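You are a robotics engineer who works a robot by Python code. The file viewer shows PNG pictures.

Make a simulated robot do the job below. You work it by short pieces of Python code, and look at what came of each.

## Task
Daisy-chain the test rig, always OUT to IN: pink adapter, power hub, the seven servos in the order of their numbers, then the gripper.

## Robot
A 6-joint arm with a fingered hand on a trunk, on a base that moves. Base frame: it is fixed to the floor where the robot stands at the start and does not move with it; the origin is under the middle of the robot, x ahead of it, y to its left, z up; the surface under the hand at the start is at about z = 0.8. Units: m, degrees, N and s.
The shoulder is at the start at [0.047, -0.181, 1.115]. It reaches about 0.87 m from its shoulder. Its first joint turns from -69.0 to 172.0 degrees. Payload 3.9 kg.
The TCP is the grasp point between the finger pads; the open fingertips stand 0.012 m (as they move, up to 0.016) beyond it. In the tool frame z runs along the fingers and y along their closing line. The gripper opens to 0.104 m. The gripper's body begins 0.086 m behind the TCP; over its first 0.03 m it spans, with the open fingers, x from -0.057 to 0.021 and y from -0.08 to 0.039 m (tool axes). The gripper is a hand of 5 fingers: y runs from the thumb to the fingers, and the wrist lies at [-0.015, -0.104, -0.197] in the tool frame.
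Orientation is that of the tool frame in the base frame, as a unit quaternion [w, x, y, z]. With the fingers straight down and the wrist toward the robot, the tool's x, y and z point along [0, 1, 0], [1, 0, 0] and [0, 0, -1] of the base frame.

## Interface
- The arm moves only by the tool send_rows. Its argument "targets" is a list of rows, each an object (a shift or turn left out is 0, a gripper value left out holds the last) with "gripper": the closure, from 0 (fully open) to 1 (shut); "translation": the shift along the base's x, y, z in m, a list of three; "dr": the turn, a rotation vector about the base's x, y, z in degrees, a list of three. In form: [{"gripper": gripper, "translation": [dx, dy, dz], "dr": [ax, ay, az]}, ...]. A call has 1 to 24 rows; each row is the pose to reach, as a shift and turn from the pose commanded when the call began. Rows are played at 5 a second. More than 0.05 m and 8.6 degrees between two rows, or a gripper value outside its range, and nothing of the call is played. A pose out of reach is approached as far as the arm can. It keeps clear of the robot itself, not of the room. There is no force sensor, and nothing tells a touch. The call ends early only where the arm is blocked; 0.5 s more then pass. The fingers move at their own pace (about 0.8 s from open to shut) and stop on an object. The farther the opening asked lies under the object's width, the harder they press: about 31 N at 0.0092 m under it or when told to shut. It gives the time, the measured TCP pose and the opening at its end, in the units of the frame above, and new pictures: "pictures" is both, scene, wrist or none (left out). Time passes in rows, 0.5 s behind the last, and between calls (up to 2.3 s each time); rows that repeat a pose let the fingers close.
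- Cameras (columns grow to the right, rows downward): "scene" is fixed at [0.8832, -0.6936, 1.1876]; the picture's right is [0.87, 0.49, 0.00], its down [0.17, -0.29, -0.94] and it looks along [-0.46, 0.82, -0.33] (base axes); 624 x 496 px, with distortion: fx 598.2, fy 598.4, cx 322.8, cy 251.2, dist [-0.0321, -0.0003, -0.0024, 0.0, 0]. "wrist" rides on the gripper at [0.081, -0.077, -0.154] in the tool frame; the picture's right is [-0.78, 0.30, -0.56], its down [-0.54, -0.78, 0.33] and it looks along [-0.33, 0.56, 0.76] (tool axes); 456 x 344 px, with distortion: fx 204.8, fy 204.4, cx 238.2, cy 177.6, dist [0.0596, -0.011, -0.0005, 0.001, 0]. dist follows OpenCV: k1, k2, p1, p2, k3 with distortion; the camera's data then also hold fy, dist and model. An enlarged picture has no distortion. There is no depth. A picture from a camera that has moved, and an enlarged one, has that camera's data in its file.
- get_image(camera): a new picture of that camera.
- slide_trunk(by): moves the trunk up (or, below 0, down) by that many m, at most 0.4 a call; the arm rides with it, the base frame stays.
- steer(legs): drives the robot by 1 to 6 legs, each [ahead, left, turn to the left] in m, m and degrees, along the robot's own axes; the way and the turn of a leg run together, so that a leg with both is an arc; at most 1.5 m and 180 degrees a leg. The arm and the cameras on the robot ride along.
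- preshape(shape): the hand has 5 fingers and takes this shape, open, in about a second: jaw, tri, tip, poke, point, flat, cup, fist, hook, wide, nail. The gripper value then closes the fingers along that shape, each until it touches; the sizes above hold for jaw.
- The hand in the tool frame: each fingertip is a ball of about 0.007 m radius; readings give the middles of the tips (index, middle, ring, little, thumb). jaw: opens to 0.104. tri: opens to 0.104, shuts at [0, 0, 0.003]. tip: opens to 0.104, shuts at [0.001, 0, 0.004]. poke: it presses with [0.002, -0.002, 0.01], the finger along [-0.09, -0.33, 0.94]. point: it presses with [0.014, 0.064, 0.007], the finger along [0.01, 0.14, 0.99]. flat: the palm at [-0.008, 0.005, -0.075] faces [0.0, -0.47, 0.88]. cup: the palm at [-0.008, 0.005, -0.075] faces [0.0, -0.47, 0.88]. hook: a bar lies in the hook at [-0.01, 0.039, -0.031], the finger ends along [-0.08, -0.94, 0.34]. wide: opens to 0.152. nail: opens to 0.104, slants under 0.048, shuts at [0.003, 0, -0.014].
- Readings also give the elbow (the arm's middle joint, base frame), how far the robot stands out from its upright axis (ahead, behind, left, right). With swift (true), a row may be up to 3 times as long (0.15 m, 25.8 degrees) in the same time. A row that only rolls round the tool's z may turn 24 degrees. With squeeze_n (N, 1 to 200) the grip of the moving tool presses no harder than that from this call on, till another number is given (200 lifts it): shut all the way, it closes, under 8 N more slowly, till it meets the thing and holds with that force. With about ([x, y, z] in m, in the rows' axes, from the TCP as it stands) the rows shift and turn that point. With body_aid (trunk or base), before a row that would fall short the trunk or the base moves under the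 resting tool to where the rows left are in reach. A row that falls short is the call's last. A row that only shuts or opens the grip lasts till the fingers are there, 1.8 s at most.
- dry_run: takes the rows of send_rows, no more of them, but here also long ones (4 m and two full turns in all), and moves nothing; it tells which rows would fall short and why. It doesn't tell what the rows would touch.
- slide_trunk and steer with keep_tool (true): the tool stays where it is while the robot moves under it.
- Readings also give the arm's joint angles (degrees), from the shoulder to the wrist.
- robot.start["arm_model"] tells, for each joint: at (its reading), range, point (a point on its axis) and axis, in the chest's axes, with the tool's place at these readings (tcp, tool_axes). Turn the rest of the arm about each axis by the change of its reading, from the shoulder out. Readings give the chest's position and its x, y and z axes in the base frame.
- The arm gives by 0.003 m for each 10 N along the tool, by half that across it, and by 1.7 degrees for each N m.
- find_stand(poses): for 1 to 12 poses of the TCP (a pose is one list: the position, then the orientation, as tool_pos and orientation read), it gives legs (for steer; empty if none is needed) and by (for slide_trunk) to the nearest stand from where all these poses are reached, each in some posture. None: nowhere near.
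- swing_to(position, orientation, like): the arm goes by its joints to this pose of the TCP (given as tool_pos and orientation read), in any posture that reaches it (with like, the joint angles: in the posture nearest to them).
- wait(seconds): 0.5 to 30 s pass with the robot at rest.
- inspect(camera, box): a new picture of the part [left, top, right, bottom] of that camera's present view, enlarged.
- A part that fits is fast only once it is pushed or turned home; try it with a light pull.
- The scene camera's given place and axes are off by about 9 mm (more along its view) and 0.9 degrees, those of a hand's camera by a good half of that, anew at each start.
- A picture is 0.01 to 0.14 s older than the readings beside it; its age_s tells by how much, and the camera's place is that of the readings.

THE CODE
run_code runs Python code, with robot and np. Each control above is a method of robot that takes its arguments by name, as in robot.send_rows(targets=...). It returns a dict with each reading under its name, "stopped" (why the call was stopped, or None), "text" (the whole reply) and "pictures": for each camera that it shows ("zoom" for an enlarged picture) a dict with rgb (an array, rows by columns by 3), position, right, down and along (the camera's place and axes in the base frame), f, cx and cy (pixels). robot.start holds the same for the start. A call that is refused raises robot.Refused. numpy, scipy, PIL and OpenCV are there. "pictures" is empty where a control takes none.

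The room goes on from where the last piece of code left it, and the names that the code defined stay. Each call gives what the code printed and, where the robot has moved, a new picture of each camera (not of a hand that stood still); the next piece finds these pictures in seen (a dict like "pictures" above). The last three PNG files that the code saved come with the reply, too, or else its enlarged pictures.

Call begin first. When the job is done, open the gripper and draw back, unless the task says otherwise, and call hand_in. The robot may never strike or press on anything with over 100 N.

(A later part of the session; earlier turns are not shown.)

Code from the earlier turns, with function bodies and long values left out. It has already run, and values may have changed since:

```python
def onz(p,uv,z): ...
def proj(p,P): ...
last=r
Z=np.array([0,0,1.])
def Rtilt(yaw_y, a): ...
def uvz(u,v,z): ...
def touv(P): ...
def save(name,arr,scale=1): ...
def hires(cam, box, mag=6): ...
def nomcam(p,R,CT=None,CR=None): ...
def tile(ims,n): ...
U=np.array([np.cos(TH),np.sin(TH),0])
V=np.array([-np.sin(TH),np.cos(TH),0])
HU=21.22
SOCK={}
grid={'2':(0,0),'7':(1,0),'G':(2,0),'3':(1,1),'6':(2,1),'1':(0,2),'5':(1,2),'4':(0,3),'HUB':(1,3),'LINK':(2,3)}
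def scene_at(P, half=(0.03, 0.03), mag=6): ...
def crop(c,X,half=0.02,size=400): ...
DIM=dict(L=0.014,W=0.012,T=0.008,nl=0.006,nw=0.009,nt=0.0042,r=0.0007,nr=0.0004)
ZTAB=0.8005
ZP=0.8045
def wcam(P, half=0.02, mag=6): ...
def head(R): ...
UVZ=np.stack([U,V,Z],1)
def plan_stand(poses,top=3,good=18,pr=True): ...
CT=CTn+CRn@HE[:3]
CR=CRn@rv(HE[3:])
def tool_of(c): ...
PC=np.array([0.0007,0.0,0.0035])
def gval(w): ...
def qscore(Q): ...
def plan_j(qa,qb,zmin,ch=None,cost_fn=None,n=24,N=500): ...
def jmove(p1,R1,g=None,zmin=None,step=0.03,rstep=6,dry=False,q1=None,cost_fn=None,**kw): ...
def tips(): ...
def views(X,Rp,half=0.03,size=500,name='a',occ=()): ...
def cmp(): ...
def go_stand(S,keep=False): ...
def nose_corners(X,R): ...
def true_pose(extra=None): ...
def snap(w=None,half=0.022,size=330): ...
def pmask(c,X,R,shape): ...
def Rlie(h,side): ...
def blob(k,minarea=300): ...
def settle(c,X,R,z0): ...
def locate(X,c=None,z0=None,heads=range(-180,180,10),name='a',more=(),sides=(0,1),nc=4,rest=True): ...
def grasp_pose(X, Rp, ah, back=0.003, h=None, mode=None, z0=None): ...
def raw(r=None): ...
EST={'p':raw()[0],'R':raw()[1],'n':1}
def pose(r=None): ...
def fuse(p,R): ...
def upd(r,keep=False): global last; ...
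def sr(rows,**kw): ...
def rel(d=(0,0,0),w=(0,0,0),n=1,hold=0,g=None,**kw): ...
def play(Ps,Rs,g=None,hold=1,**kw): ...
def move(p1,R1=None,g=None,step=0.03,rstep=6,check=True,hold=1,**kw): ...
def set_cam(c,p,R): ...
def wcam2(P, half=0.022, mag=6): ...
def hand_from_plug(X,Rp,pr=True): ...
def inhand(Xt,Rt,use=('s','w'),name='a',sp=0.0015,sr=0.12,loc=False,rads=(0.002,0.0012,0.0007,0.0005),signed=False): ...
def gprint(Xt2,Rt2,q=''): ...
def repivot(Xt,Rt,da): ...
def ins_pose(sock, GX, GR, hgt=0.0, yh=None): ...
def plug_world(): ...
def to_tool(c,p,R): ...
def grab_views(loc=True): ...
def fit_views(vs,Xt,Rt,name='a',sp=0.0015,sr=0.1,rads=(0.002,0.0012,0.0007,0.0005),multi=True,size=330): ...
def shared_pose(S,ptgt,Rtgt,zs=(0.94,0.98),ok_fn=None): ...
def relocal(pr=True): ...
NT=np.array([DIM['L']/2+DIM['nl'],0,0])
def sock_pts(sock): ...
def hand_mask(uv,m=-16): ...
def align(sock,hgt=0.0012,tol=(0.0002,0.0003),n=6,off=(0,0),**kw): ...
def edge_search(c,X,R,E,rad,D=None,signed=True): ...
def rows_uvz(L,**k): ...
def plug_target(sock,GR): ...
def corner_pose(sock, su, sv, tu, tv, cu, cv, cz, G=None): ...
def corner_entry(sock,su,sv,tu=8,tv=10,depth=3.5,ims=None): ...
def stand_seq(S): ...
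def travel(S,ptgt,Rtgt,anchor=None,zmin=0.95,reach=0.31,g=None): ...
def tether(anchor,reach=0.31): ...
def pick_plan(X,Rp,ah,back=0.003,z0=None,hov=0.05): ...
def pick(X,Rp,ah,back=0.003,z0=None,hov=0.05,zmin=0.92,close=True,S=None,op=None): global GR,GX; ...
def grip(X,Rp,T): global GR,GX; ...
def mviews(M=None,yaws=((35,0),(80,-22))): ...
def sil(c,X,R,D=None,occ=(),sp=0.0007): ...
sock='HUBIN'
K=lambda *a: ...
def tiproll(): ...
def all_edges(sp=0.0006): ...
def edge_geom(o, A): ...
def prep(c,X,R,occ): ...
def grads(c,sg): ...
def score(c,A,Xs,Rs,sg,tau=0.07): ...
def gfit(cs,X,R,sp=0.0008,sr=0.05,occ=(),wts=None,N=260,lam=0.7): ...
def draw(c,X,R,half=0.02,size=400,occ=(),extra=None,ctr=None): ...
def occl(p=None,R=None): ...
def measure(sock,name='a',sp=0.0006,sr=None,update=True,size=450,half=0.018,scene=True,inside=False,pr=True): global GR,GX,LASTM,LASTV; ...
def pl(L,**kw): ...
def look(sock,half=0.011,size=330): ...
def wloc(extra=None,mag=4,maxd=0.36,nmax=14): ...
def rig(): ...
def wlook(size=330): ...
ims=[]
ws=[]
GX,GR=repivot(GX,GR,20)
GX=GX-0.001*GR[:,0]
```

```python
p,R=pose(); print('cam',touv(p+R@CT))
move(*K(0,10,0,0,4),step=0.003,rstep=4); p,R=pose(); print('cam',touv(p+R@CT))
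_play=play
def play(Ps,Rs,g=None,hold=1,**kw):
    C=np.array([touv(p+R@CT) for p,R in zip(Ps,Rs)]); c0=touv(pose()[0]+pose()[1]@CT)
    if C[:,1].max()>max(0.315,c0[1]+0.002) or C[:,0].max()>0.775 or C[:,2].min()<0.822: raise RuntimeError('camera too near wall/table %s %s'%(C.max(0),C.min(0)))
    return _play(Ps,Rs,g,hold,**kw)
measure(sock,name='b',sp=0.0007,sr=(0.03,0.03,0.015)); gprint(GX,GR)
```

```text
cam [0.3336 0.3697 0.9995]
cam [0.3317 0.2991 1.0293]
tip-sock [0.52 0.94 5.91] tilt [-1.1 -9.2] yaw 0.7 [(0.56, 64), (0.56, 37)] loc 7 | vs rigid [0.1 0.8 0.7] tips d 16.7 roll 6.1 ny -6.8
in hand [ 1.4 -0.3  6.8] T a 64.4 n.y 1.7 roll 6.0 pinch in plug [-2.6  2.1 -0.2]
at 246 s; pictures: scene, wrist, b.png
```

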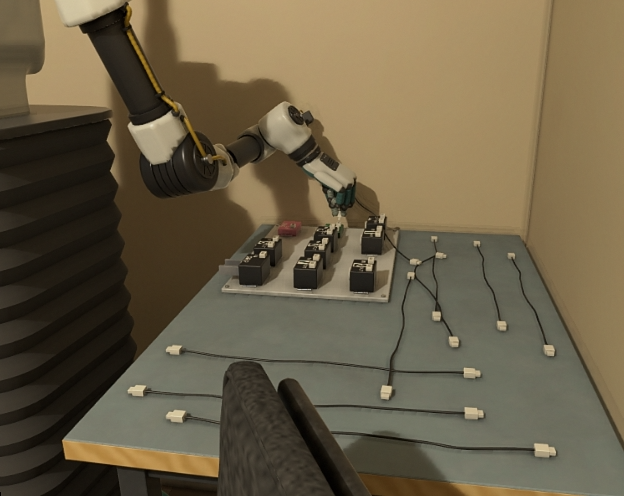

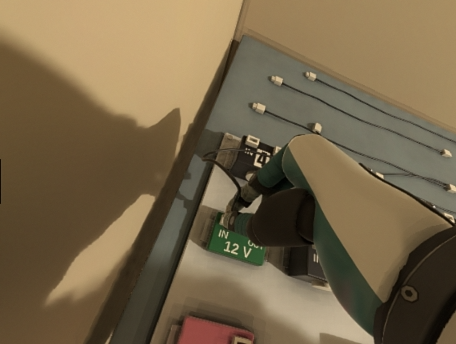

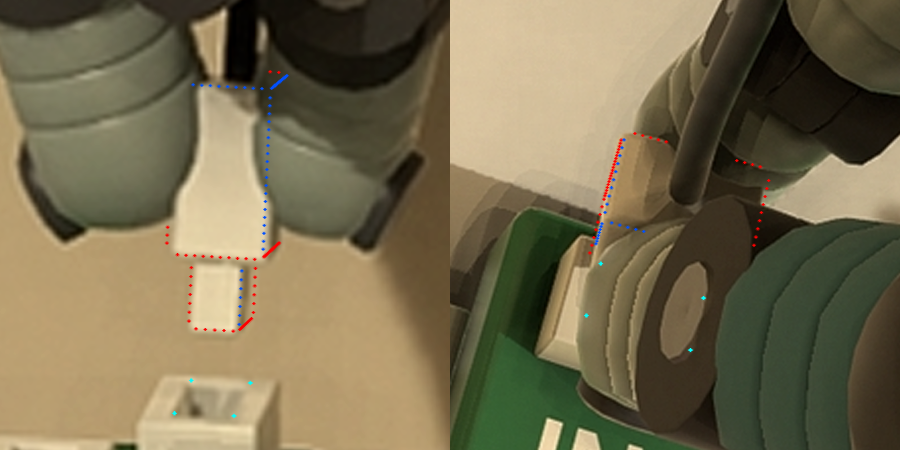

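```python
ims=[]
move(*K(0,8,0,0.8,1.0),step=0.003,rstep=3); e,X,Rp=measure(sock,name=None,sp=0.0003,sr=(0.02,0.02,0.008)); ims.append(look(sock))
for a in (K(0,8,0,0.6,-0.8),K(0,8,0,-0.4,-1.0),K(0,6,0,-0.5,-2.0)):
    pl([a],hold=1); ims.append(look(sock)); e,X,Rp=measure(sock,name='b',update=False,sp=0.0004,sr=(0.03,0.03,0.03),inside=True)
save('a',np.hstack(ims))
```

```text
tip-sock [-0.13 -0.96  1.73] tilt [-0.9 -7.8] yaw 0.2 [(0.59, 61), (0.56, 38)] loc 4 | vs rigid [-0.2  0.1  0.1] tips d 16.7 roll 6.1 ny -5.7
tip-sock [-0.14  0.2   0.68] tilt [ 0.4 -6.6] yaw -0.2 [(0.59, 60), (0.54, 48)] loc 5 | vs rigid [0.  0.5 0.1] tips d 16.7 roll 6.1 ny -5.0
tip-sock [-0.15  0.26  0.06] tilt [ 0.2 -6.9] yaw -0.5 [(0.59, 59), (0.53, 47)] loc 4 | vs rigid [-0.   0.5  0.2] tips d 16.7 roll 6.1 ny -5.0
tip-sock [-0.78  0.98 -0.51] tilt [ 0.2 -3.4] yaw -1.0 [(0.51, 58), (0.43, 50)] loc 4 | vs rigid [-0.9  0.4  0.6] tips d 16.7 roll 8.4 ny 0.7
at 250 s; pictures: scene, wrist, b.png, a.png
```

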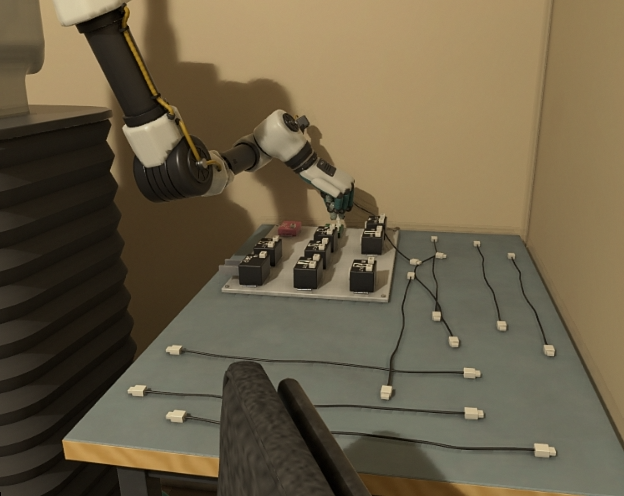

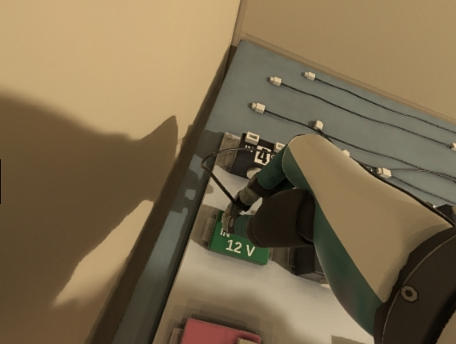

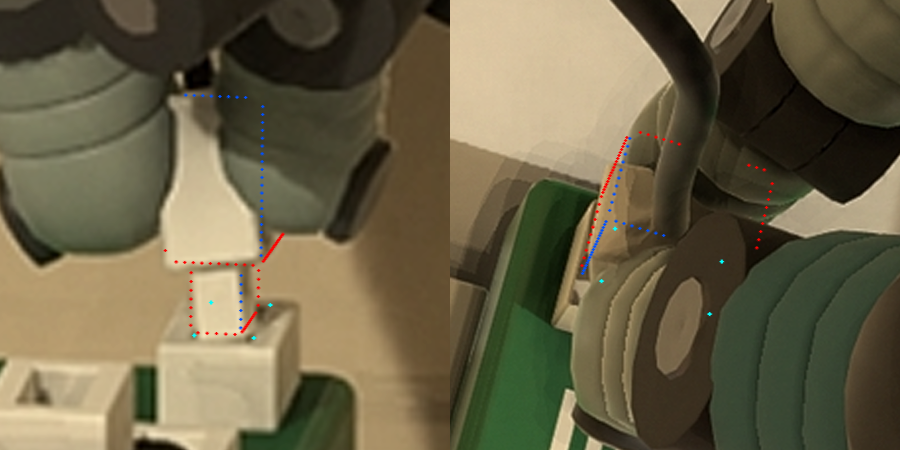

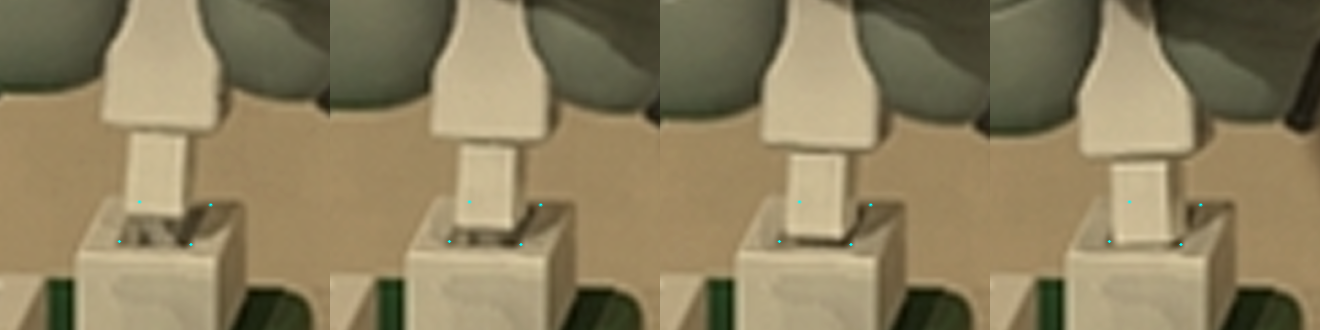

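```python
print(last['fingertips'])
rel([0,0,0.006],n=3,hold=2); print(last['fingertips'])
measure(sock,name='b',update=False,sp=0.0012,sr=(0.1,0.15,0.06),size=500)
```

```text
[[0.0012, 0.0084, 0.0048], [-0.0093, -0.0035, -0.0544], [-0.0255, -0.0056, -0.0624], [-0.0359, -0.0066, -0.068], [-0.0012, -0.0081, 0.0042]]
[[0.0012, 0.0084, 0.0048], [-0.0089, -0.0046, -0.054], [-0.0252, -0.0054, -0.0609], [-0.0372, -0.0068, -0.0671], [-0.0012, -0.0081, 0.0042]]
tip-sock [0.6  0.64 3.44] tilt [ 4.7 -5.5] yaw 0.5 [(0.57, 60), (0.49, 45)] loc 5 | vs rigid [ 0.7 -0.1  0.1] tips d 16.7 roll 8.4 ny 0.7
at 251 s; pictures: scene, wrist, b.png
```

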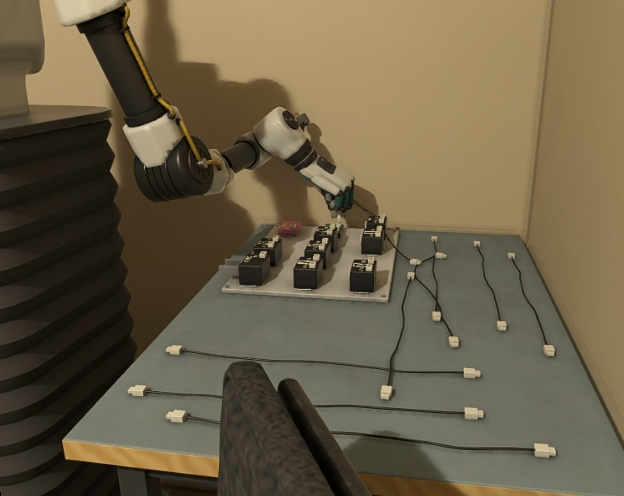

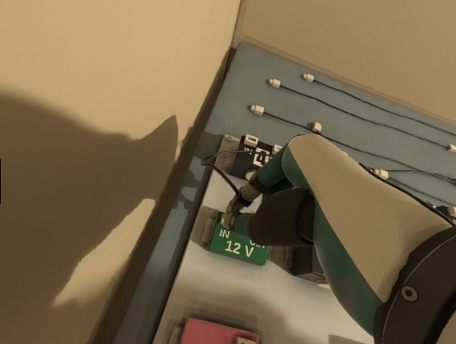

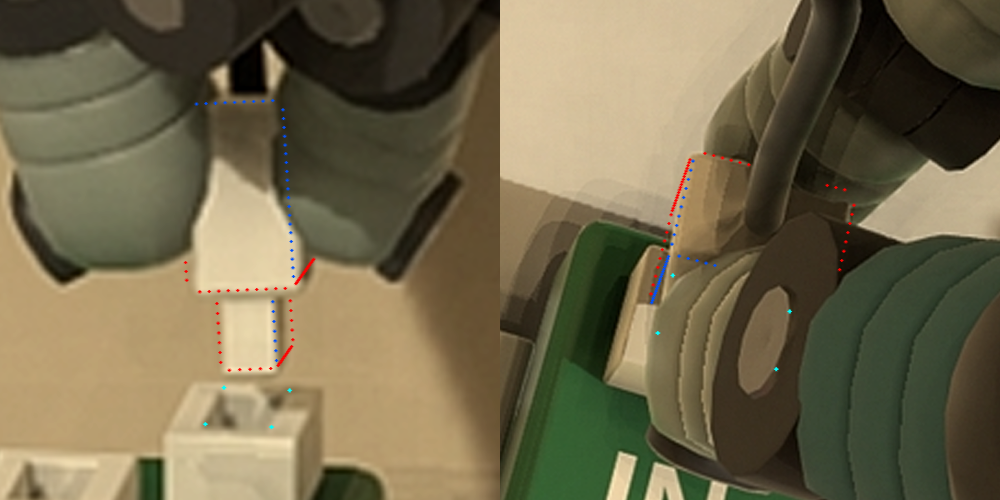

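```python
measure(sock,name=None,sp=0.0006,sr=(0.05,0.1,0.008)); gprint(GX,GR)
move(*K(0,12,0,1.5,1.0),step=0.003,rstep=3); e,X,Rp=measure(sock,name=None,sp=0.0003,sr=(0.02,0.03,0.008))
ims=[]
for a in ((0,12,0,1.5,-0.9),(0,12,0,0,-1.0),(0,11,0,-1.2,-1.1),(0,9,0,-1.2,-1.8),(0,7,0,-1.2,-2.6),(0,5,0,-1.2,-3.4),(0,4,0,-1.2,-4.2),(0,3,0,-1.2,-5.0)):
    pl([K(*a)],hold=1); ims.append(look(sock)); rig()
save('a',tile(ims,4))
```

```text
tip-sock [0.62 0.55 3.46] tilt [ 4.6 -6. ] yaw 0.7 [(0.57, 60), (0.49, 42)] loc 4 | vs rigid [ 0.7 -0.3  0. ] tips d 16.7 roll 8.4 ny 0.7
in hand [ 1.2 -0.7  6.6] T a 65.2 n.y 5.5 roll 6.7 pinch in plug [-2.5  1.9 -0.7] 
tip-sock [-0.07 -0.71  2.84] tilt [  0.  -11.3] yaw -0.2 [(0.57, 65), (0.54, 45)] loc 6 | vs rigid [-0.1  0.2  0.1] tips d 16.7 roll 8.4 ny -3.9
rigid tip [ 0.2 -1.2 -0.7] tips d 16.7 roll 8.4 ny -3.8
rigid tip [ 0.2 -0.7 -0.4] tips d 16.7 roll 8.4 ny -3.8
rigid tip [-0.2  0.9 -0.2] tips d 16.7 roll 8.4 ny -3.8
rigid tip [-0.1  1.5 -0.1] tips d 16.7 roll 8.4 ny -3.8
rigid tip [-0.6  1.5 -1.3] tips d 15.6 roll 12.6 ny -5.0
rigid tip [ 0.2  1.4 -1.7] tips d 16.3 roll 6.9 ny -6.8
rigid tip [ 0.3  1.7 -2.6] tips d 16.3 roll 6.9 ny -6.8
rigid tip [ 0.3  2.2 -3.3] tips d 16.5 roll 1.3 ny -8.1
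at 259 s; pictures: scene, wrist, a.png
```

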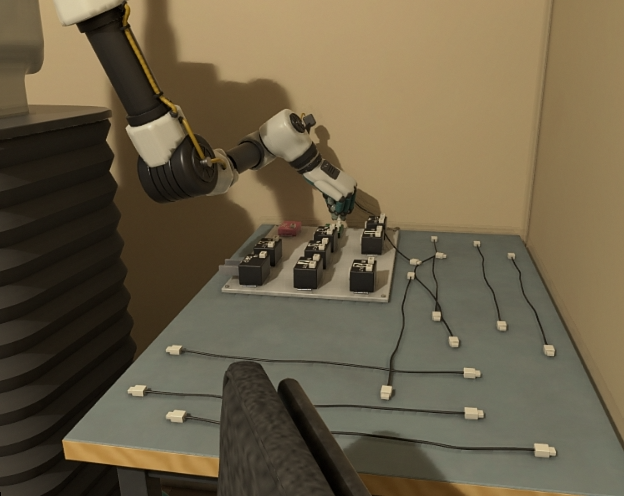

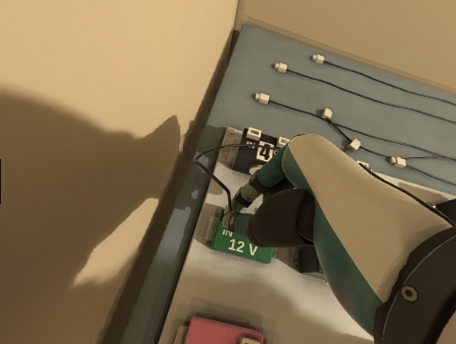

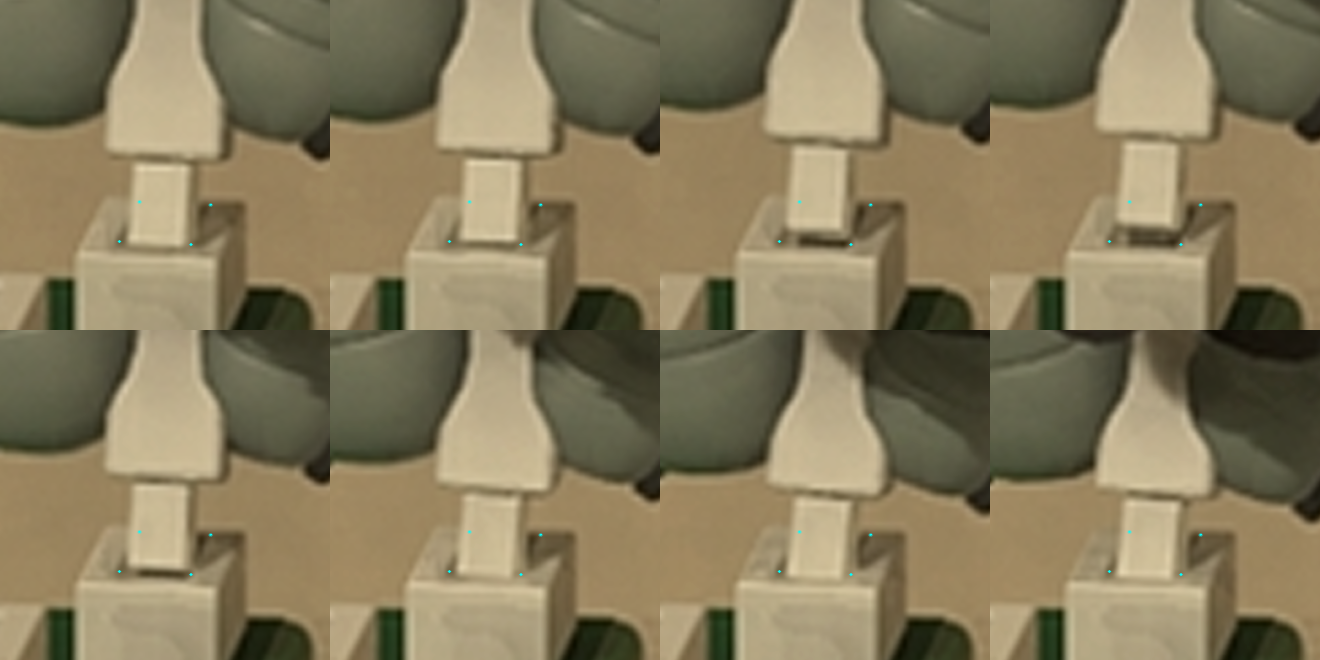

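```python
ims=[]
for a in ((0,2,0,-0.3,-3.0),(0,0,0,0.6,-2.8),(0,0,0,0.3,-3.8),(0,0,0,0,-4.8),(0,0,0,0,-5.8),(0,0,0,0,-6.8)):
    pl([K(*a)],hold=1); ims.append(look(sock)); rig()
ims.append(wlook()); save('a',tile(ims,4))
```

```text
rigid tip [ 0.1  1.2 -2.9] tips d 16.5 roll 1.3 ny -8.1
rigid tip [ 0.1 -0.5 -2.2] tips d 16.0 roll 1.2 ny -3.6
rigid tip [ 0.1 -0.6 -2.5] tips d 16.0 roll 1.2 ny -3.6
rigid tip [-0.  -0.7 -5. ] tips d 16.3 roll 5.5 ny -2.8
rigid tip [-0.2 -0.4 -7.2] tips d 16.3 roll 5.5 ny -2.8
rigid tip [-0.2 -0.2 -7.1] tips d 16.3 roll 5.5 ny -2.8
at 263 s; pictures: scene, wrist, a.png
```

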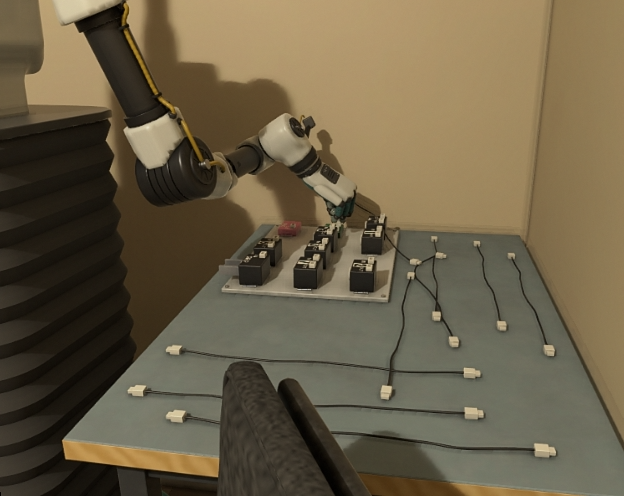

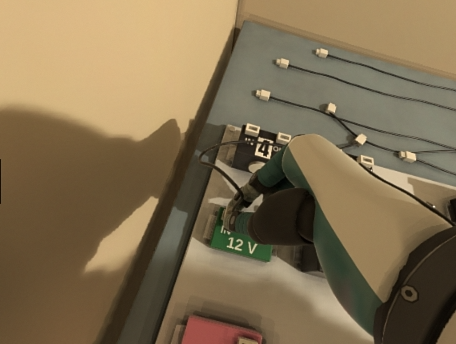

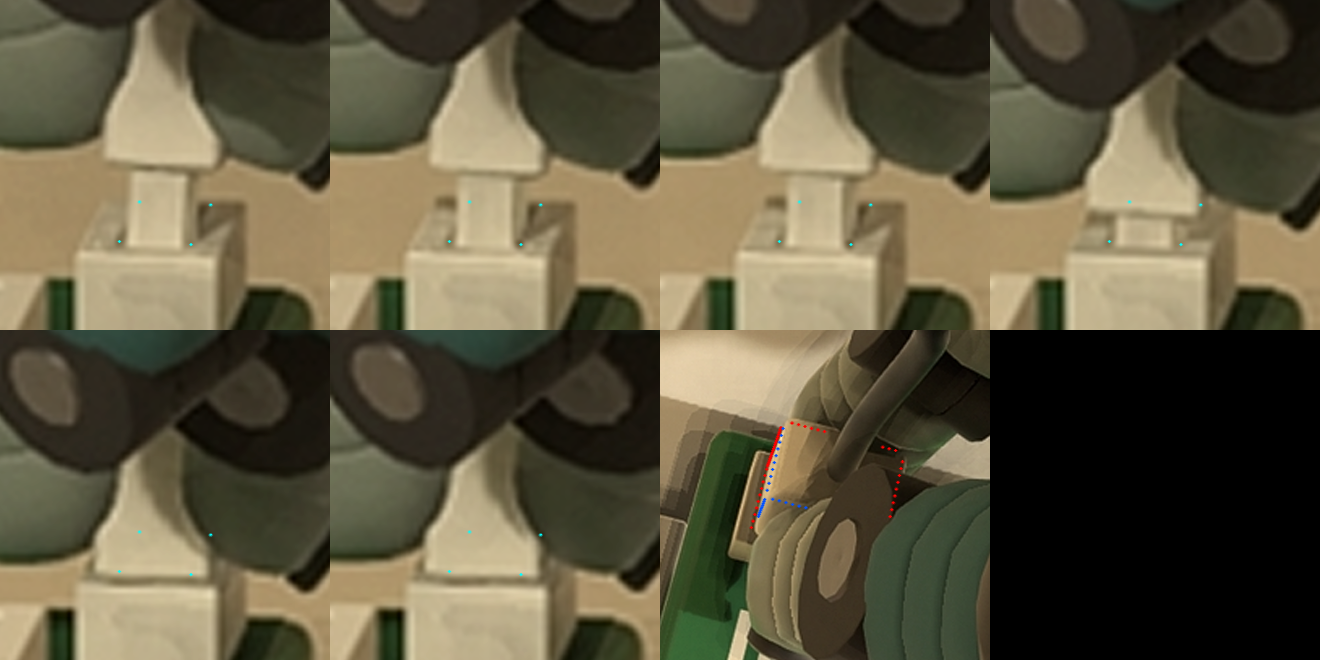

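```python
ims=[]
for a in ((0,0,0,0,-9),(0,0,0,0,-6.5),(0,0,0,0,-4.5),(0,0,0,0,-3.5),(0,0,0,0,-7)):
    pl([K(*a)],hold=1); ims.append(look(sock)); rig()
save('a',tile(ims,5))
```

```text
rigid tip [ 0.2  0.1 -7.8] tips d 15.5 roll 6.4 ny 0.4
rigid tip [ 0.2  0.1 -7.6] tips d 15.5 roll 6.4 ny 0.4
rigid tip [ 0.  -0.1 -7. ] tips d 15.5 roll 6.4 ny 0.4
rigid tip [-0.3 -0.2 -6.6] tips d 16.0 roll 6.4 ny -2.0
rigid tip [-0.3 -0.1 -6.6] tips d 16.7 roll 12.6 ny -2.7
at 265 s; pictures: scene, wrist, a.png
```

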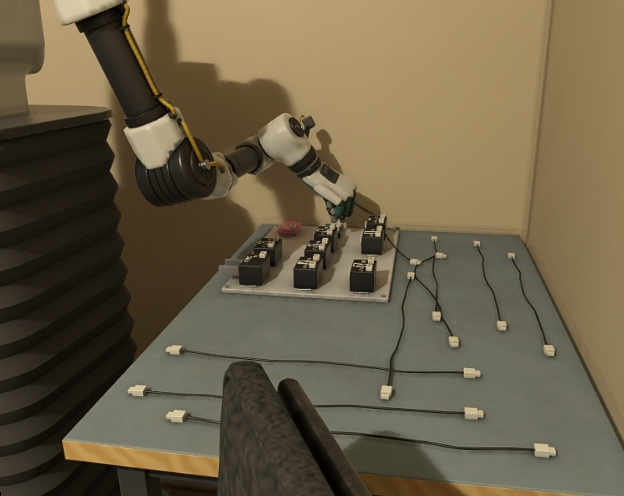

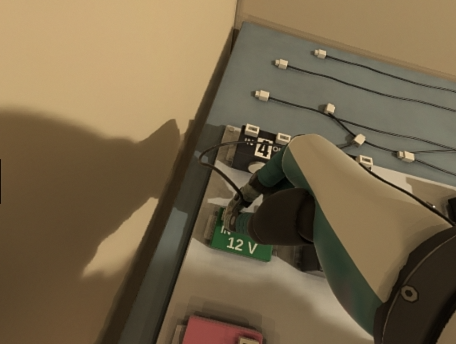

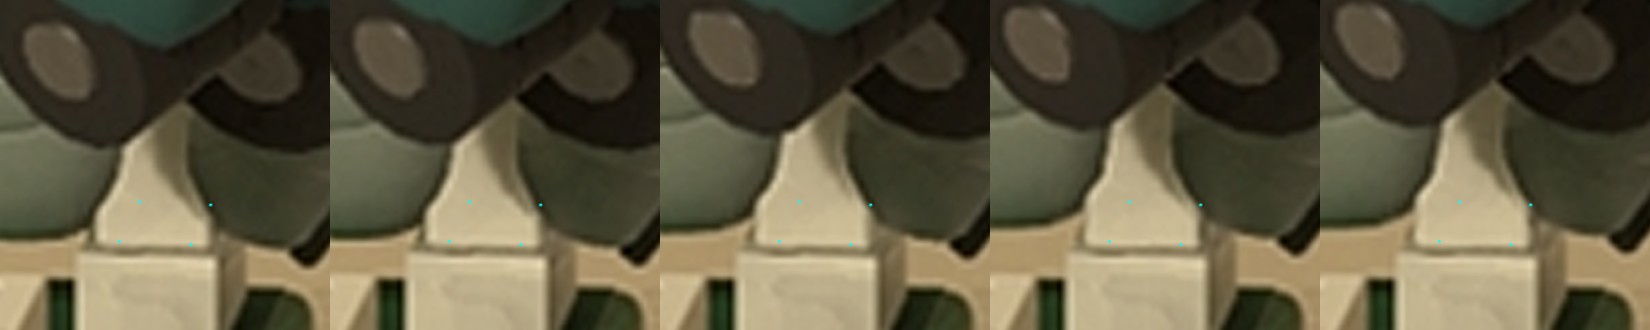

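```python
def actual():
    keep=dict(EST); w=wloc(); EST.update(keep)
    return tool_of(w) if w['n']>=2 else raw()
def rig(pr=True):
    p,R=actual(); e=touv(p+R@GX+R@GR@NT-SOCK[sock])*1000; lag=touv(p-pose()[0])*1000
    if pr: print('rigid tip',e.round(1),'lag',lag.round(1),tiproll())
    return e,lag
NOFUSE=[False]
_fuse=fuse
def fuse(p,R):
    if not NOFUSE[0]: _fuse(p,R)
NOFUSE[0]=True
ims=[]
rel([0,0,0.0025],n=2,hold=1); ims.append(look(sock)); rig()
rel([0,0,-0.0025],n=2,hold=1); rel(g=gval(0.02),hold=1); rig(); NOFUSE[0]=False
EST.update(p=raw()[0],n=1); ims.append(look(sock))
p,R=pose(); rel(-0.012*R[:,2],n=2); rel(-0.035*V+0.02*Z-0.0*U,n=3); rel(0.03*Z-0.02*V,n=2,hold=1); ims.append(look(sock))
save('a',tile(ims,5))
```

```text
rigid tip [-0.4  0.2 -5.6] lag [-0.1  0.3 -1.5] tips d 16.6 roll 9.8 ny -5.1
rigid tip [-1.6 -0.  -6.9] lag [-1.3  0.1 -0.2] tips d 34.8 roll -0.3 ny -6.2
at 272 s; pictures: scene, wrist, a.png
```

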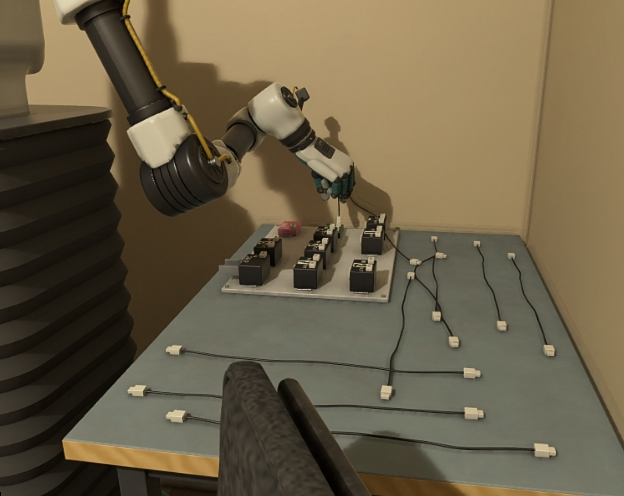

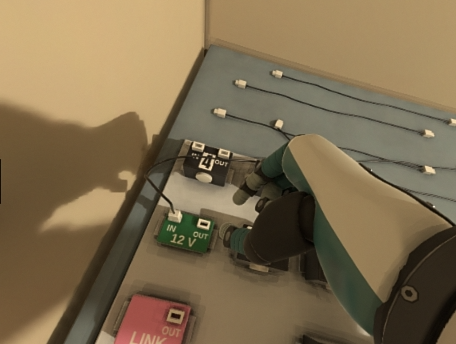

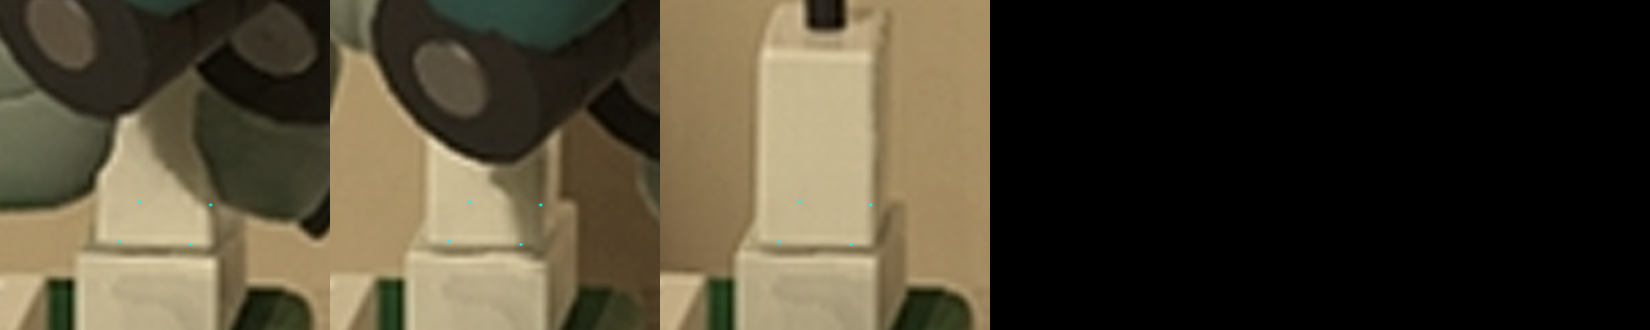

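```python
def seated(sock,name='a',wrist=True,size=300):
    R0=np.stack([-Z,V,np.cross(-Z,V)],1); X0=SOCK[sock]+Z*(DIM['L']/2+0.0003); s=scene_at([X0],(0.02,0.02)); cs=[s]
    if wrist:
        w0=relocal(False); p,R=pose(); uv=proj(nomcam(p,R,CT,CR),X0)
        if w0['n']>=2 and not hand_mask(uv,0)[0] and 20<uv[0,0]<436 and 20<uv[0,1]<324: cs.append(set_cam(wcam([X0],0.02),p,R))
    oc=[(SOCK[sock]-0.005*Z-0.007*V,SOCK[sock]-0.005*Z+0.003*V,0.005)]
    X,Rp,q=gfit(cs,X0,R0,np.array([0.001,0.0002,0.0002]),0.02,oc,N=120); e=touv(X+Rp@NT-SOCK[sock])*1000
    print(sock,'tip',e.round(2),'tilt',np.degrees(touv(Rp[:,0])[:2]).round(1),q)
    im=tile([draw(c,X,Rp,0.014,size,occ=oc,ctr=X0-0.003*Z) for c in cs],2)
    if name: save(name,im)
    return e,im
seated('HUBIN')
s=scene_at(uvz(0.58,0.12,0.83),(0.13,0.08),5); save('b',s['rgb'])
w=hires('wrist',[190,40,456,190],3); save('c',w['rgb'])
```

```text
HUBIN tip [-0.27 -0.52 -5.92] tilt [-0.1 -1.1] [(0.57, 85), (0.63, 80)]
at 272 s; pictures: a.png, b.png, c.png
```

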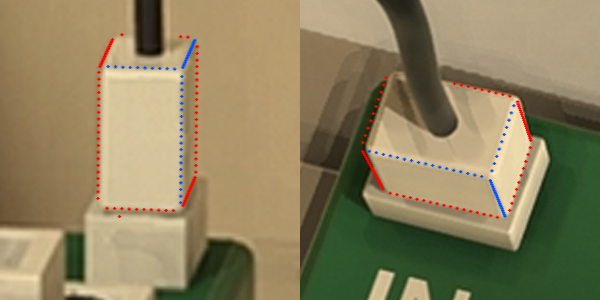

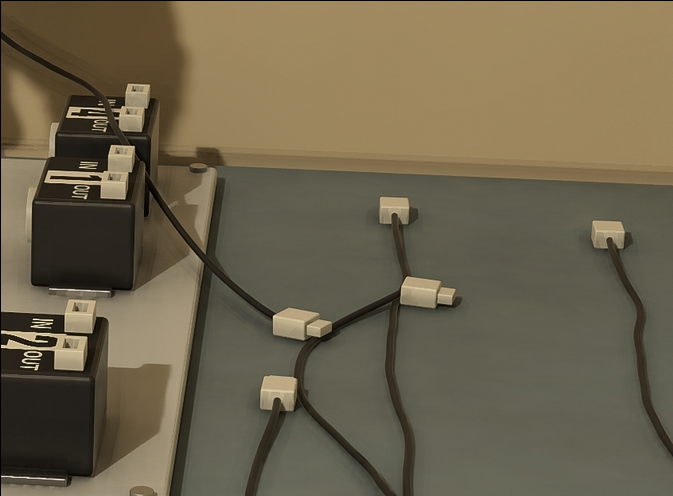

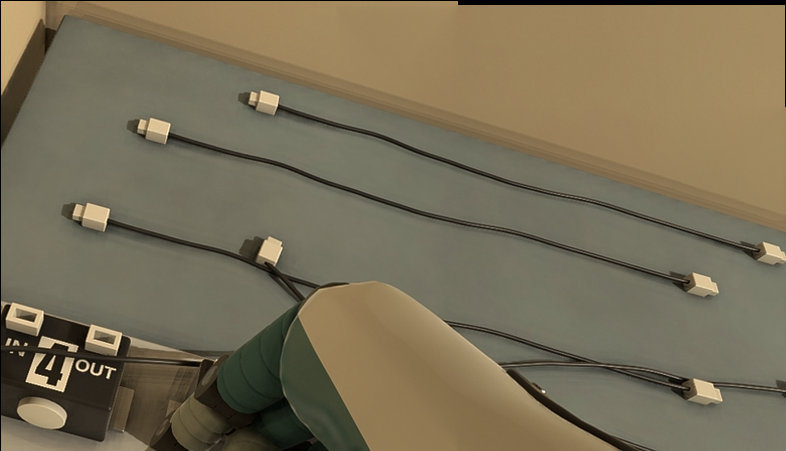

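```python
Xs=onz(s,[(297,324)],ZP)[0]
X,Rp=locate(Xs,heads=range(-70,20,10))
sc_=scene_at(X,(0.03,0.03)); o=gfit([sc_],X,Rp,np.array([0.001,0.001,0.0005]),0.06); X2=settle(sc_,o[0],o[1],ZTAB); print(touv(X2),head(o[1]),o[1][2],o[2])
save('a',draw(sc_,X2,o[1],0.02))
pk,Rk,T=pick_plan(X,Rp,25,0.002)
RW=Rtilt(HU+90,-40)
print('pick');plan_stand([(pk,Rk),(pk+0.06*Z,Rk)],2)
piv=[(uvz(0.46,0.148,0.86),RW),(uvz(0.46,0.148,0.86),Rtilt(HU+90,-15)),(uvz(0.46,0.148,0.92),Rtilt(HU+90,-25))]
print('pick+pivot');plan_stand([(pk,Rk),(pk+0.06*Z,Rk)]+piv,2)
print('all');plan_stand([(pk,Rk),(pk+0.06*Z,Rk)]+piv+[(SOCK['LINKOUT']+0.012*Z,Rtilt(HU+90,-25)),(SOCK['LINKOUT']+0.08*Z,Rtilt(HU+90,-25))],3)
```

```text
plug [0.5668 0.1015 0.8049] head -29.5 up [ 0.05 -0.02  1.  ] score 1.11 iou 0.89 next [(1.08, 0, -30), (1.04, 0, -30), (1.03, 0, -30)]
[0.5668 0.1017 0.8048] -29.04469833761692 [ 0.0361 -0.0255  0.999 ] [(0.75, 122)]
pick
feasible 160 current 17
   [ -0.077  -0.169 105.      0.199] 17 [[-11, 41, 80, 0, -47, 31], [-17, 52, 92, 7, -54, 37]]
   [-0.08 -0.17 95.    0.2 ] 29 [[7, 28, 72, -3, -47, 11], [5, 33, 85, 2, -58, 11]]
pick+pivot
feasible 59 current 11
   [ -0.045  -0.218 105.      0.2  ] 18 [[-2, 33, 78, -5, -51, 25], [-1, 60, 86, 93, -55, -13]]
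   [-0.045 -0.17  95.     0.2  ] 26 [[3, 25, 79, -7, -51, 13], [9, 48, 87, 82, -68, -15]]
all
feasible 44 current 11
   [ -0.045  -0.218 105.      0.2  ] 18 [[-2, 33, 78, -5, -51, 25], [8, 33, 99, 56, -68, 6]]
   [-0.045 -0.17  95.     0.2  ] 26 [[3, 25, 79, -7, -51, 13], [11, 22, 101, 51, -77, -1]]
   [-0.08  -0.123 95.     0.2  ] 21 [[-3, 33, 80, 0, -47, 16], [4, 34, 105, 62, -71, 0]]
at 272 s; pictures: a.png
```

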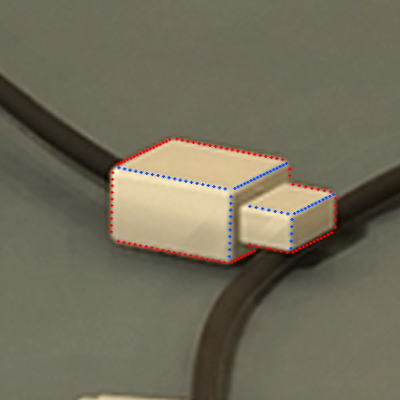

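```python
SQ=6
move(pose()[0]+0.06*Z)
pick(X,Rp,25,back=0.002,S=np.array([-0.045,-0.17,95,0.2]),zmin=0.94,hov=0.07)
def gviews(vs,Xt,Rt,name='a',sp=0.001,sr=0.08,size=350):
    oc=occl(np.zeros(3),np.eye(3)); X,R,q=gfit(vs,Xt,Rt,sp,sr,oc); gprint(X,R,q)
    if name: save(name,tile([draw(c,X,R,0.02,size,occ=oc) for c in vs],4 if len(vs)>3 else len(vs)))
    return X,R
vs=grab_views(); GX,GR=gviews(vs,GX,GR,size=450); print(tiproll())
```

```text
ride [0.42 0.2  0.95] -> [0.52 0.1  0.95]
stand [-0.049 -0.171 95.4    0.199]
hand corr [ 0.4 -0.3  0.7] [(73, 73)]
hand corr [0.1 0.1 0.6] [(83, 84)]
tips [0.0009, 0.0124, 0.0053] [-0.0003, -0.0097, 0.0032]
tips [0.0014, 0.0062, 0.0053] [-0.0003, -0.0058, 0.004]
in hand [-0.3  0.5  6.2] W a 22.0 n.y 0.0 roll -0.0 pinch in plug [-1.9 -0.5  2.1] 
reloc [-0.  -1.  -1.8] 4 0.23
in hand [1.4 0.1 4.6] W a 19.4 n.y 3.2 roll 0.3 pinch in plug [ 0.2 -0.2  1.3] [(0.31, 42), (0.41, 38)]
tips d 12.2 roll 8.5 ny 2.4
at 288 s; pictures: scene, wrist, a.png
```

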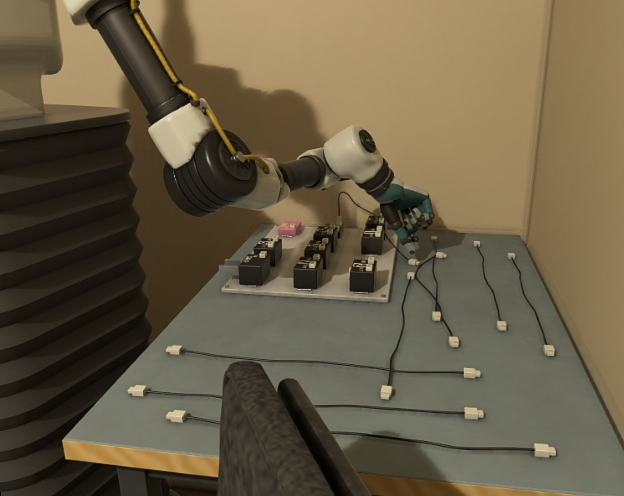

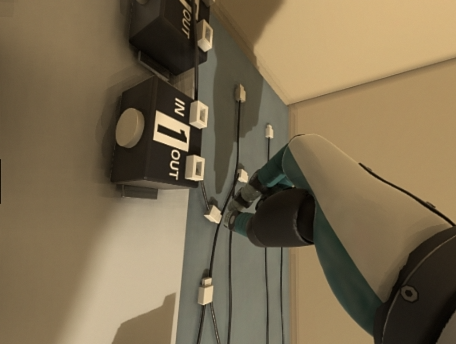

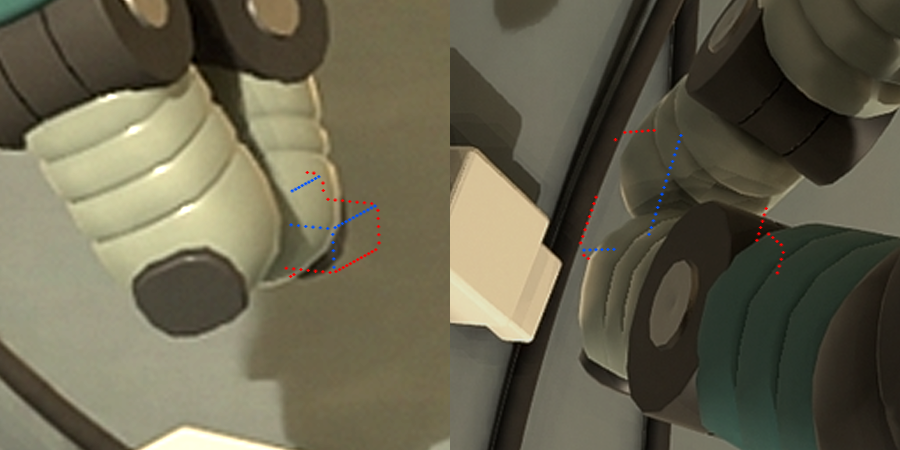

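```python
move(pose()[0]+0.03*Z+0.03*U)
r=upd(robot.preshape(shape='nail'),True); print(r['fingertips'],r['grip_width'])
ims=[]
for wd in (0.035,0.022,0.010):
    r=rel(g=gval(wd),hold=1); print(r['fingertips'],r['grip_width']); p,R=pose(); c=p-0.015*R[:,2]
    ims.append(np.vstack([crop(scene_at(c,(0.05,0.05)),c,0.045,400)['rgb'],crop(wcam([c],0.04,4),c,0.04,400)['rgb']]))
save('a',np.hstack(ims))
```

```text
[[0.0003, 0.0571, 0.0025], [-0.0087, -0.0046, -0.0483], [-0.0246, -0.007, -0.057], [-0.036, -0.0081, -0.065], [-0.0004, -0.0558, 0.002]] 0.097
[[0.0018, 0.0257, -0.0139], [-0.0087, -0.0044, -0.0479], [-0.0252, -0.0075, -0.0548], [-0.0363, -0.0079, -0.0623], [0.0015, -0.0253, -0.0154]] 0.0349
[[0.0031, 0.0185, -0.0146], [-0.0084, -0.0037, -0.0477], [-0.0252, -0.0075, -0.0548], [-0.0363, -0.0079, -0.0623], [0.0026, -0.0194, -0.015]] 0.0225
[[0.0036, 0.0122, -0.0134], [-0.0087, -0.0041, -0.0477], [-0.0253, -0.0071, -0.0556], [-0.0367, -0.0078, -0.0616], [0.0032, -0.0125, -0.0149]] 0.0104
at 294 s; pictures: scene, wrist, a.png
```

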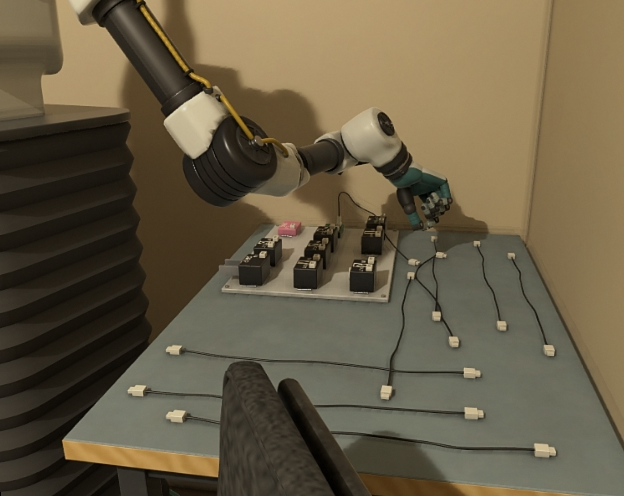

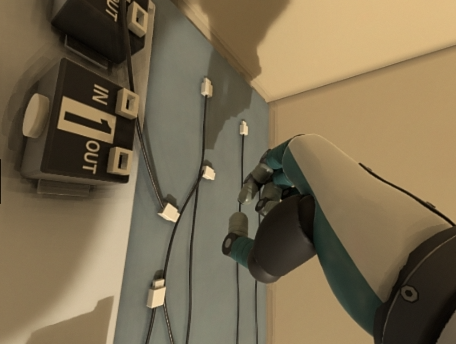

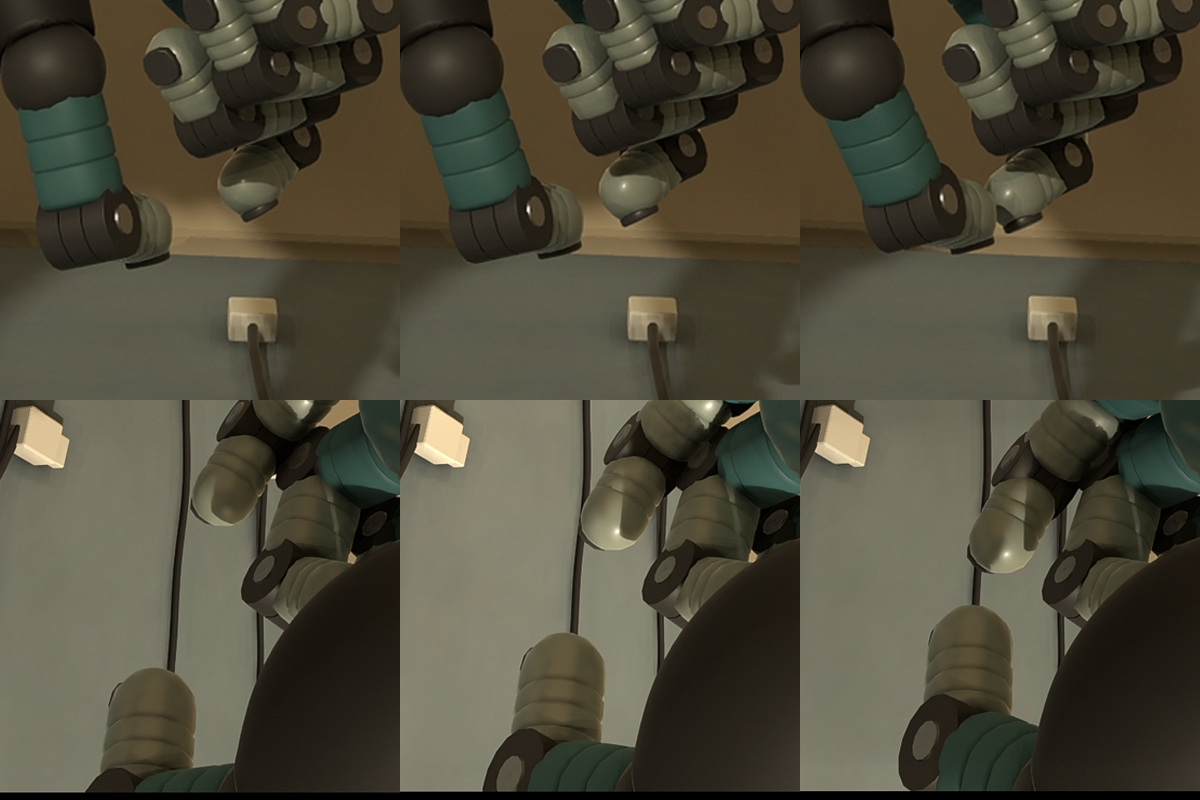

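```python
r=upd(robot.preshape(shape='tip'),True); rel(g=gval(0.016),hold=1)
P0=uvz(0.648,0.1,ZTAB)
for ah in (15,35,50):
    R=Rtilt(HU+60,ah); move(P0+0.03*Z-R@PC,R); move(P0+0.011*Z-R@PC,R); relocal(False); NOFUSE[0]=True
    for h in (0.009,0.007,0.005,0.003):
        move(P0+h*Z-R@PC,R); p,Ra=actual(); f=np.array(last['fingertips'])[[0,4]]
        print(ah,'cmd',h*1000,'pinch z',round(((p+Ra@PC)[2]-ZTAB)*1000,1),'tips z',(((f@Ra.T+p)[:,2]-ZTAB)*1000).round(1))
    move(P0+0.02*Z-R@PC,R); NOFUSE[0]=False
save('a',np.zeros((8,8,3),np.uint8))
```

```text
reloc failed 0
15 cmd 9.0 pinch z 10.0 tips z [ 9.7 10.7]
15 cmd 7.0 pinch z 9.5 tips z [ 9.4 10.1]
15 cmd 5.0 pinch z 9.2 tips z [ 8.8 10.2]
15 cmd 3.0 pinch z 9.2 tips z [ 8.8 10.2]
reloc failed 0
35 cmd 9.0 pinch z 9.3 tips z [ 9.1 10.1]
35 cmd 7.0 pinch z 7.5 tips z [7.3 8. ]
35 cmd 5.0 pinch z 7.3 tips z [7.1 7.8]
35 cmd 3.0 pinch z 7.5 tips z [8.6 8.5]
reloc failed 0
50 cmd 9.0 pinch z 7.7 tips z [7.6 7.6]
50 cmd 7.0 pinch z 8.8 tips z [8.7 9.3]
50 cmd 5.0 pinch z 6.7 tips z [6.6 7.2]
50 cmd 3.0 pinch z 7.8 tips z [8.3 8.9]
at 313 s; pictures: scene, wrist, a.png
```

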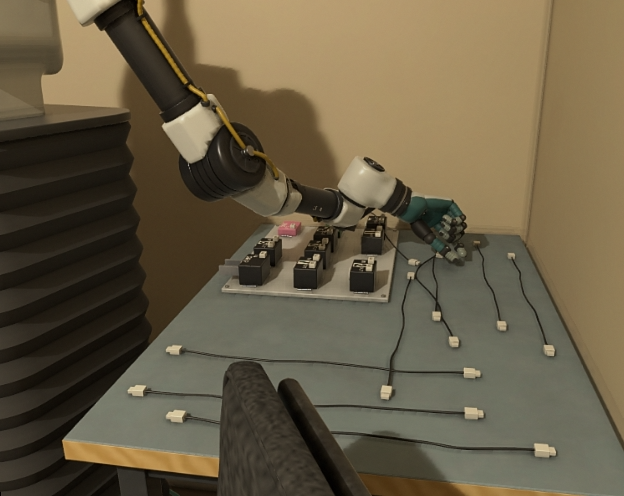

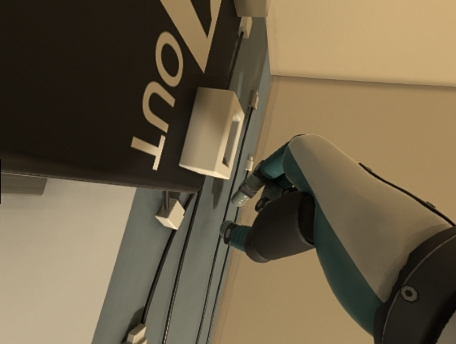

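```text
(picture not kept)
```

```python
move(pose()[0]+0.05*Z)
HS=[(0.002,0.022,-0.012,0.0075),(0.003,0.036,-0.035,0.009),(0.004,0.033,-0.056,0.009),(0.005,0.028,-0.078,0.011),
 (0,-0.026,-0.014,0.0095),(0,-0.031,-0.03,0.009),(0,-0.036,-0.045,0.011),(0.001,-0.038,-0.06,0.016),(0.002,-0.04,-0.078,0.02),(0,-0.045,-0.10,0.023),
 (-0.011,0.026,-0.026,0.009),(-0.009,0.002,-0.034,0.008),(-0.028,0.016,-0.03,0.009),(-0.026,-0.006,-0.042,0.008),(-0.044,0.002,-0.038,0.009),(-0.04,-0.012,-0.052,0.008),(-0.046,0.007,-0.054,0.009),
 (-0.012,0.03,-0.075,0.011),(-0.03,0.024,-0.074,0.011),(-0.047,0.012,-0.07,0.011)]+[(x,y,z,0.018) for x in (-0.04,-0.017,0.006) for y,z in((0.012,-0.09),(-0.015,-0.108),(-0.04,-0.125))]+[(-0.015,-0.06,-0.145,0.035),(-0.015,-0.104,-0.197,0.05),tuple(CT-0.012*CR[:,2])+(0.022,)]
HS=np.array(HS); DONE=['HUBIN']
def obstacles():
    B=[]
    for k,(i,j) in grid.items():
        top=touv(SOCK[k+('OUT' if k=='LINK' else 'IN')])[2]-0.007; B.append((k,[0.484-0.094*i,-0.0405+0.094*j,(top+0.8)/2],[0.02,0.03,(top-0.8)/2]))
    for n,X in SOCK.items():
        t=touv(X); B.append((n,t-[0,0,0.0035],[0.0048,0.0072,0.0035]))
        if n in DONE: B.append((n+'plug',t+[0,0,0.007],[0.004,0.006,0.007]))
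    B+=[('board',[0.39,0.1,0.804],[0.135,0.19,0.0045]),('table',[0.5,-0.09,0.78],[0.29,0.41,0.0205]),('lwall',[0.5,0.445,1],[1,0.1,1]),('bwall',[0.905,0,1],[0.1,1,1]),('jaws',[0.255,-0.0405,0.826],[0.022,0.02,0.008])]
    return [b[0] for b in B],np.array([b[1] for b in B]),np.array([b[2] for b in B])
def clearance(Ps,Rs):
    nm,c,h=obstacles(); W=(np.einsum('nij,kj->nki',np.array(Rs),HS[:,:3])+np.array(Ps)[:,None])@UVZ
    q=np.abs(W[:,:,None]-c)-h; d=np.linalg.norm(np.maximum(q,0),axis=3)+np.minimum(q.max(3),0)-HS[None,:,3,None]
    d[:,[0,4],nm.index('table')]=1
    i=np.unravel_index(d.argmin(),d.shape); return round(float(d.min())*1000,1),nm[i[2]],int(i[1])
def play(Ps,Rs,g=None,hold=1,minc=-1.0,**kw):
    c=clearance(Ps,Rs); c0=clearance([pose()[0]],[pose()[1]])
    if c[0]<min(minc,c0[0]-0.3): raise RuntimeError('clearance %s'%(c,))
    return _play(Ps,Rs,g,hold,**kw)
R=Rtilt(HU+60,50); print('that test',clearance([P0+0.0075*Z-R@PC],[R]))
X,Rp=locate(X,heads=range(-70,20,10))
for ah in (35,40,45):
    pk,Rk,T=pick_plan(X,Rp,ah,0.002); print(ah,clearance([pk+0.002*Z],[Rk]))
for s_ in ('LINKOUT','HUBOUT','1IN','3IN'):
    print(s_,[(b,clearance([SOCK[s_]+0.009*Z-0.0035*U*-1-Rtilt(HU+90,b)@PC],[Rtilt(HU+90,b)])) for b in (-45,-35,-25,-15)])
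```

```text
that test (-3.1, '1', 31)
plug [0.5643 0.1006 0.8046] head -28.3 up [ 0.   -0.03  1.  ] score 1.09 iou 0.86 next [(1.08, 0, -29), (1.03, 0, -28), (0.74, 0, -37)]
35 (12.6, 'board', 4)
40 (10.2, '1OUT', 26)
45 (3.6, '5', 31)
LINKOUT [(-45, (6.8, 'HUB', 14)), (-35, (17.4, 'HUB', 14)), (-25, (20.7, 'LINKOUT', 0)), (-15, (21.0, 'LINKOUT', 0))]
HUBOUT [(-45, (-10.2, '4', 14)), (-35, (-6.6, '4', 14)), (-25, (3.9, '4', 14)), (-15, (5.7, 'HUBINplug', 0))]
1IN [(-45, (14.5, '1OUT', 4)), (-35, (15.4, '1OUT', 4)), (-25, (16.1, '1OUT', 4)), (-15, (16.7, '1OUT', 4))]
3IN [(-45, (14.5, '3OUT', 4)), (-35, (15.4, '3OUT', 4)), (-25, (16.1, '3OUT', 4)), (-15, (16.7, '3OUT', 4))]
at 314 s; pictures: scene, wrist, a.png
```

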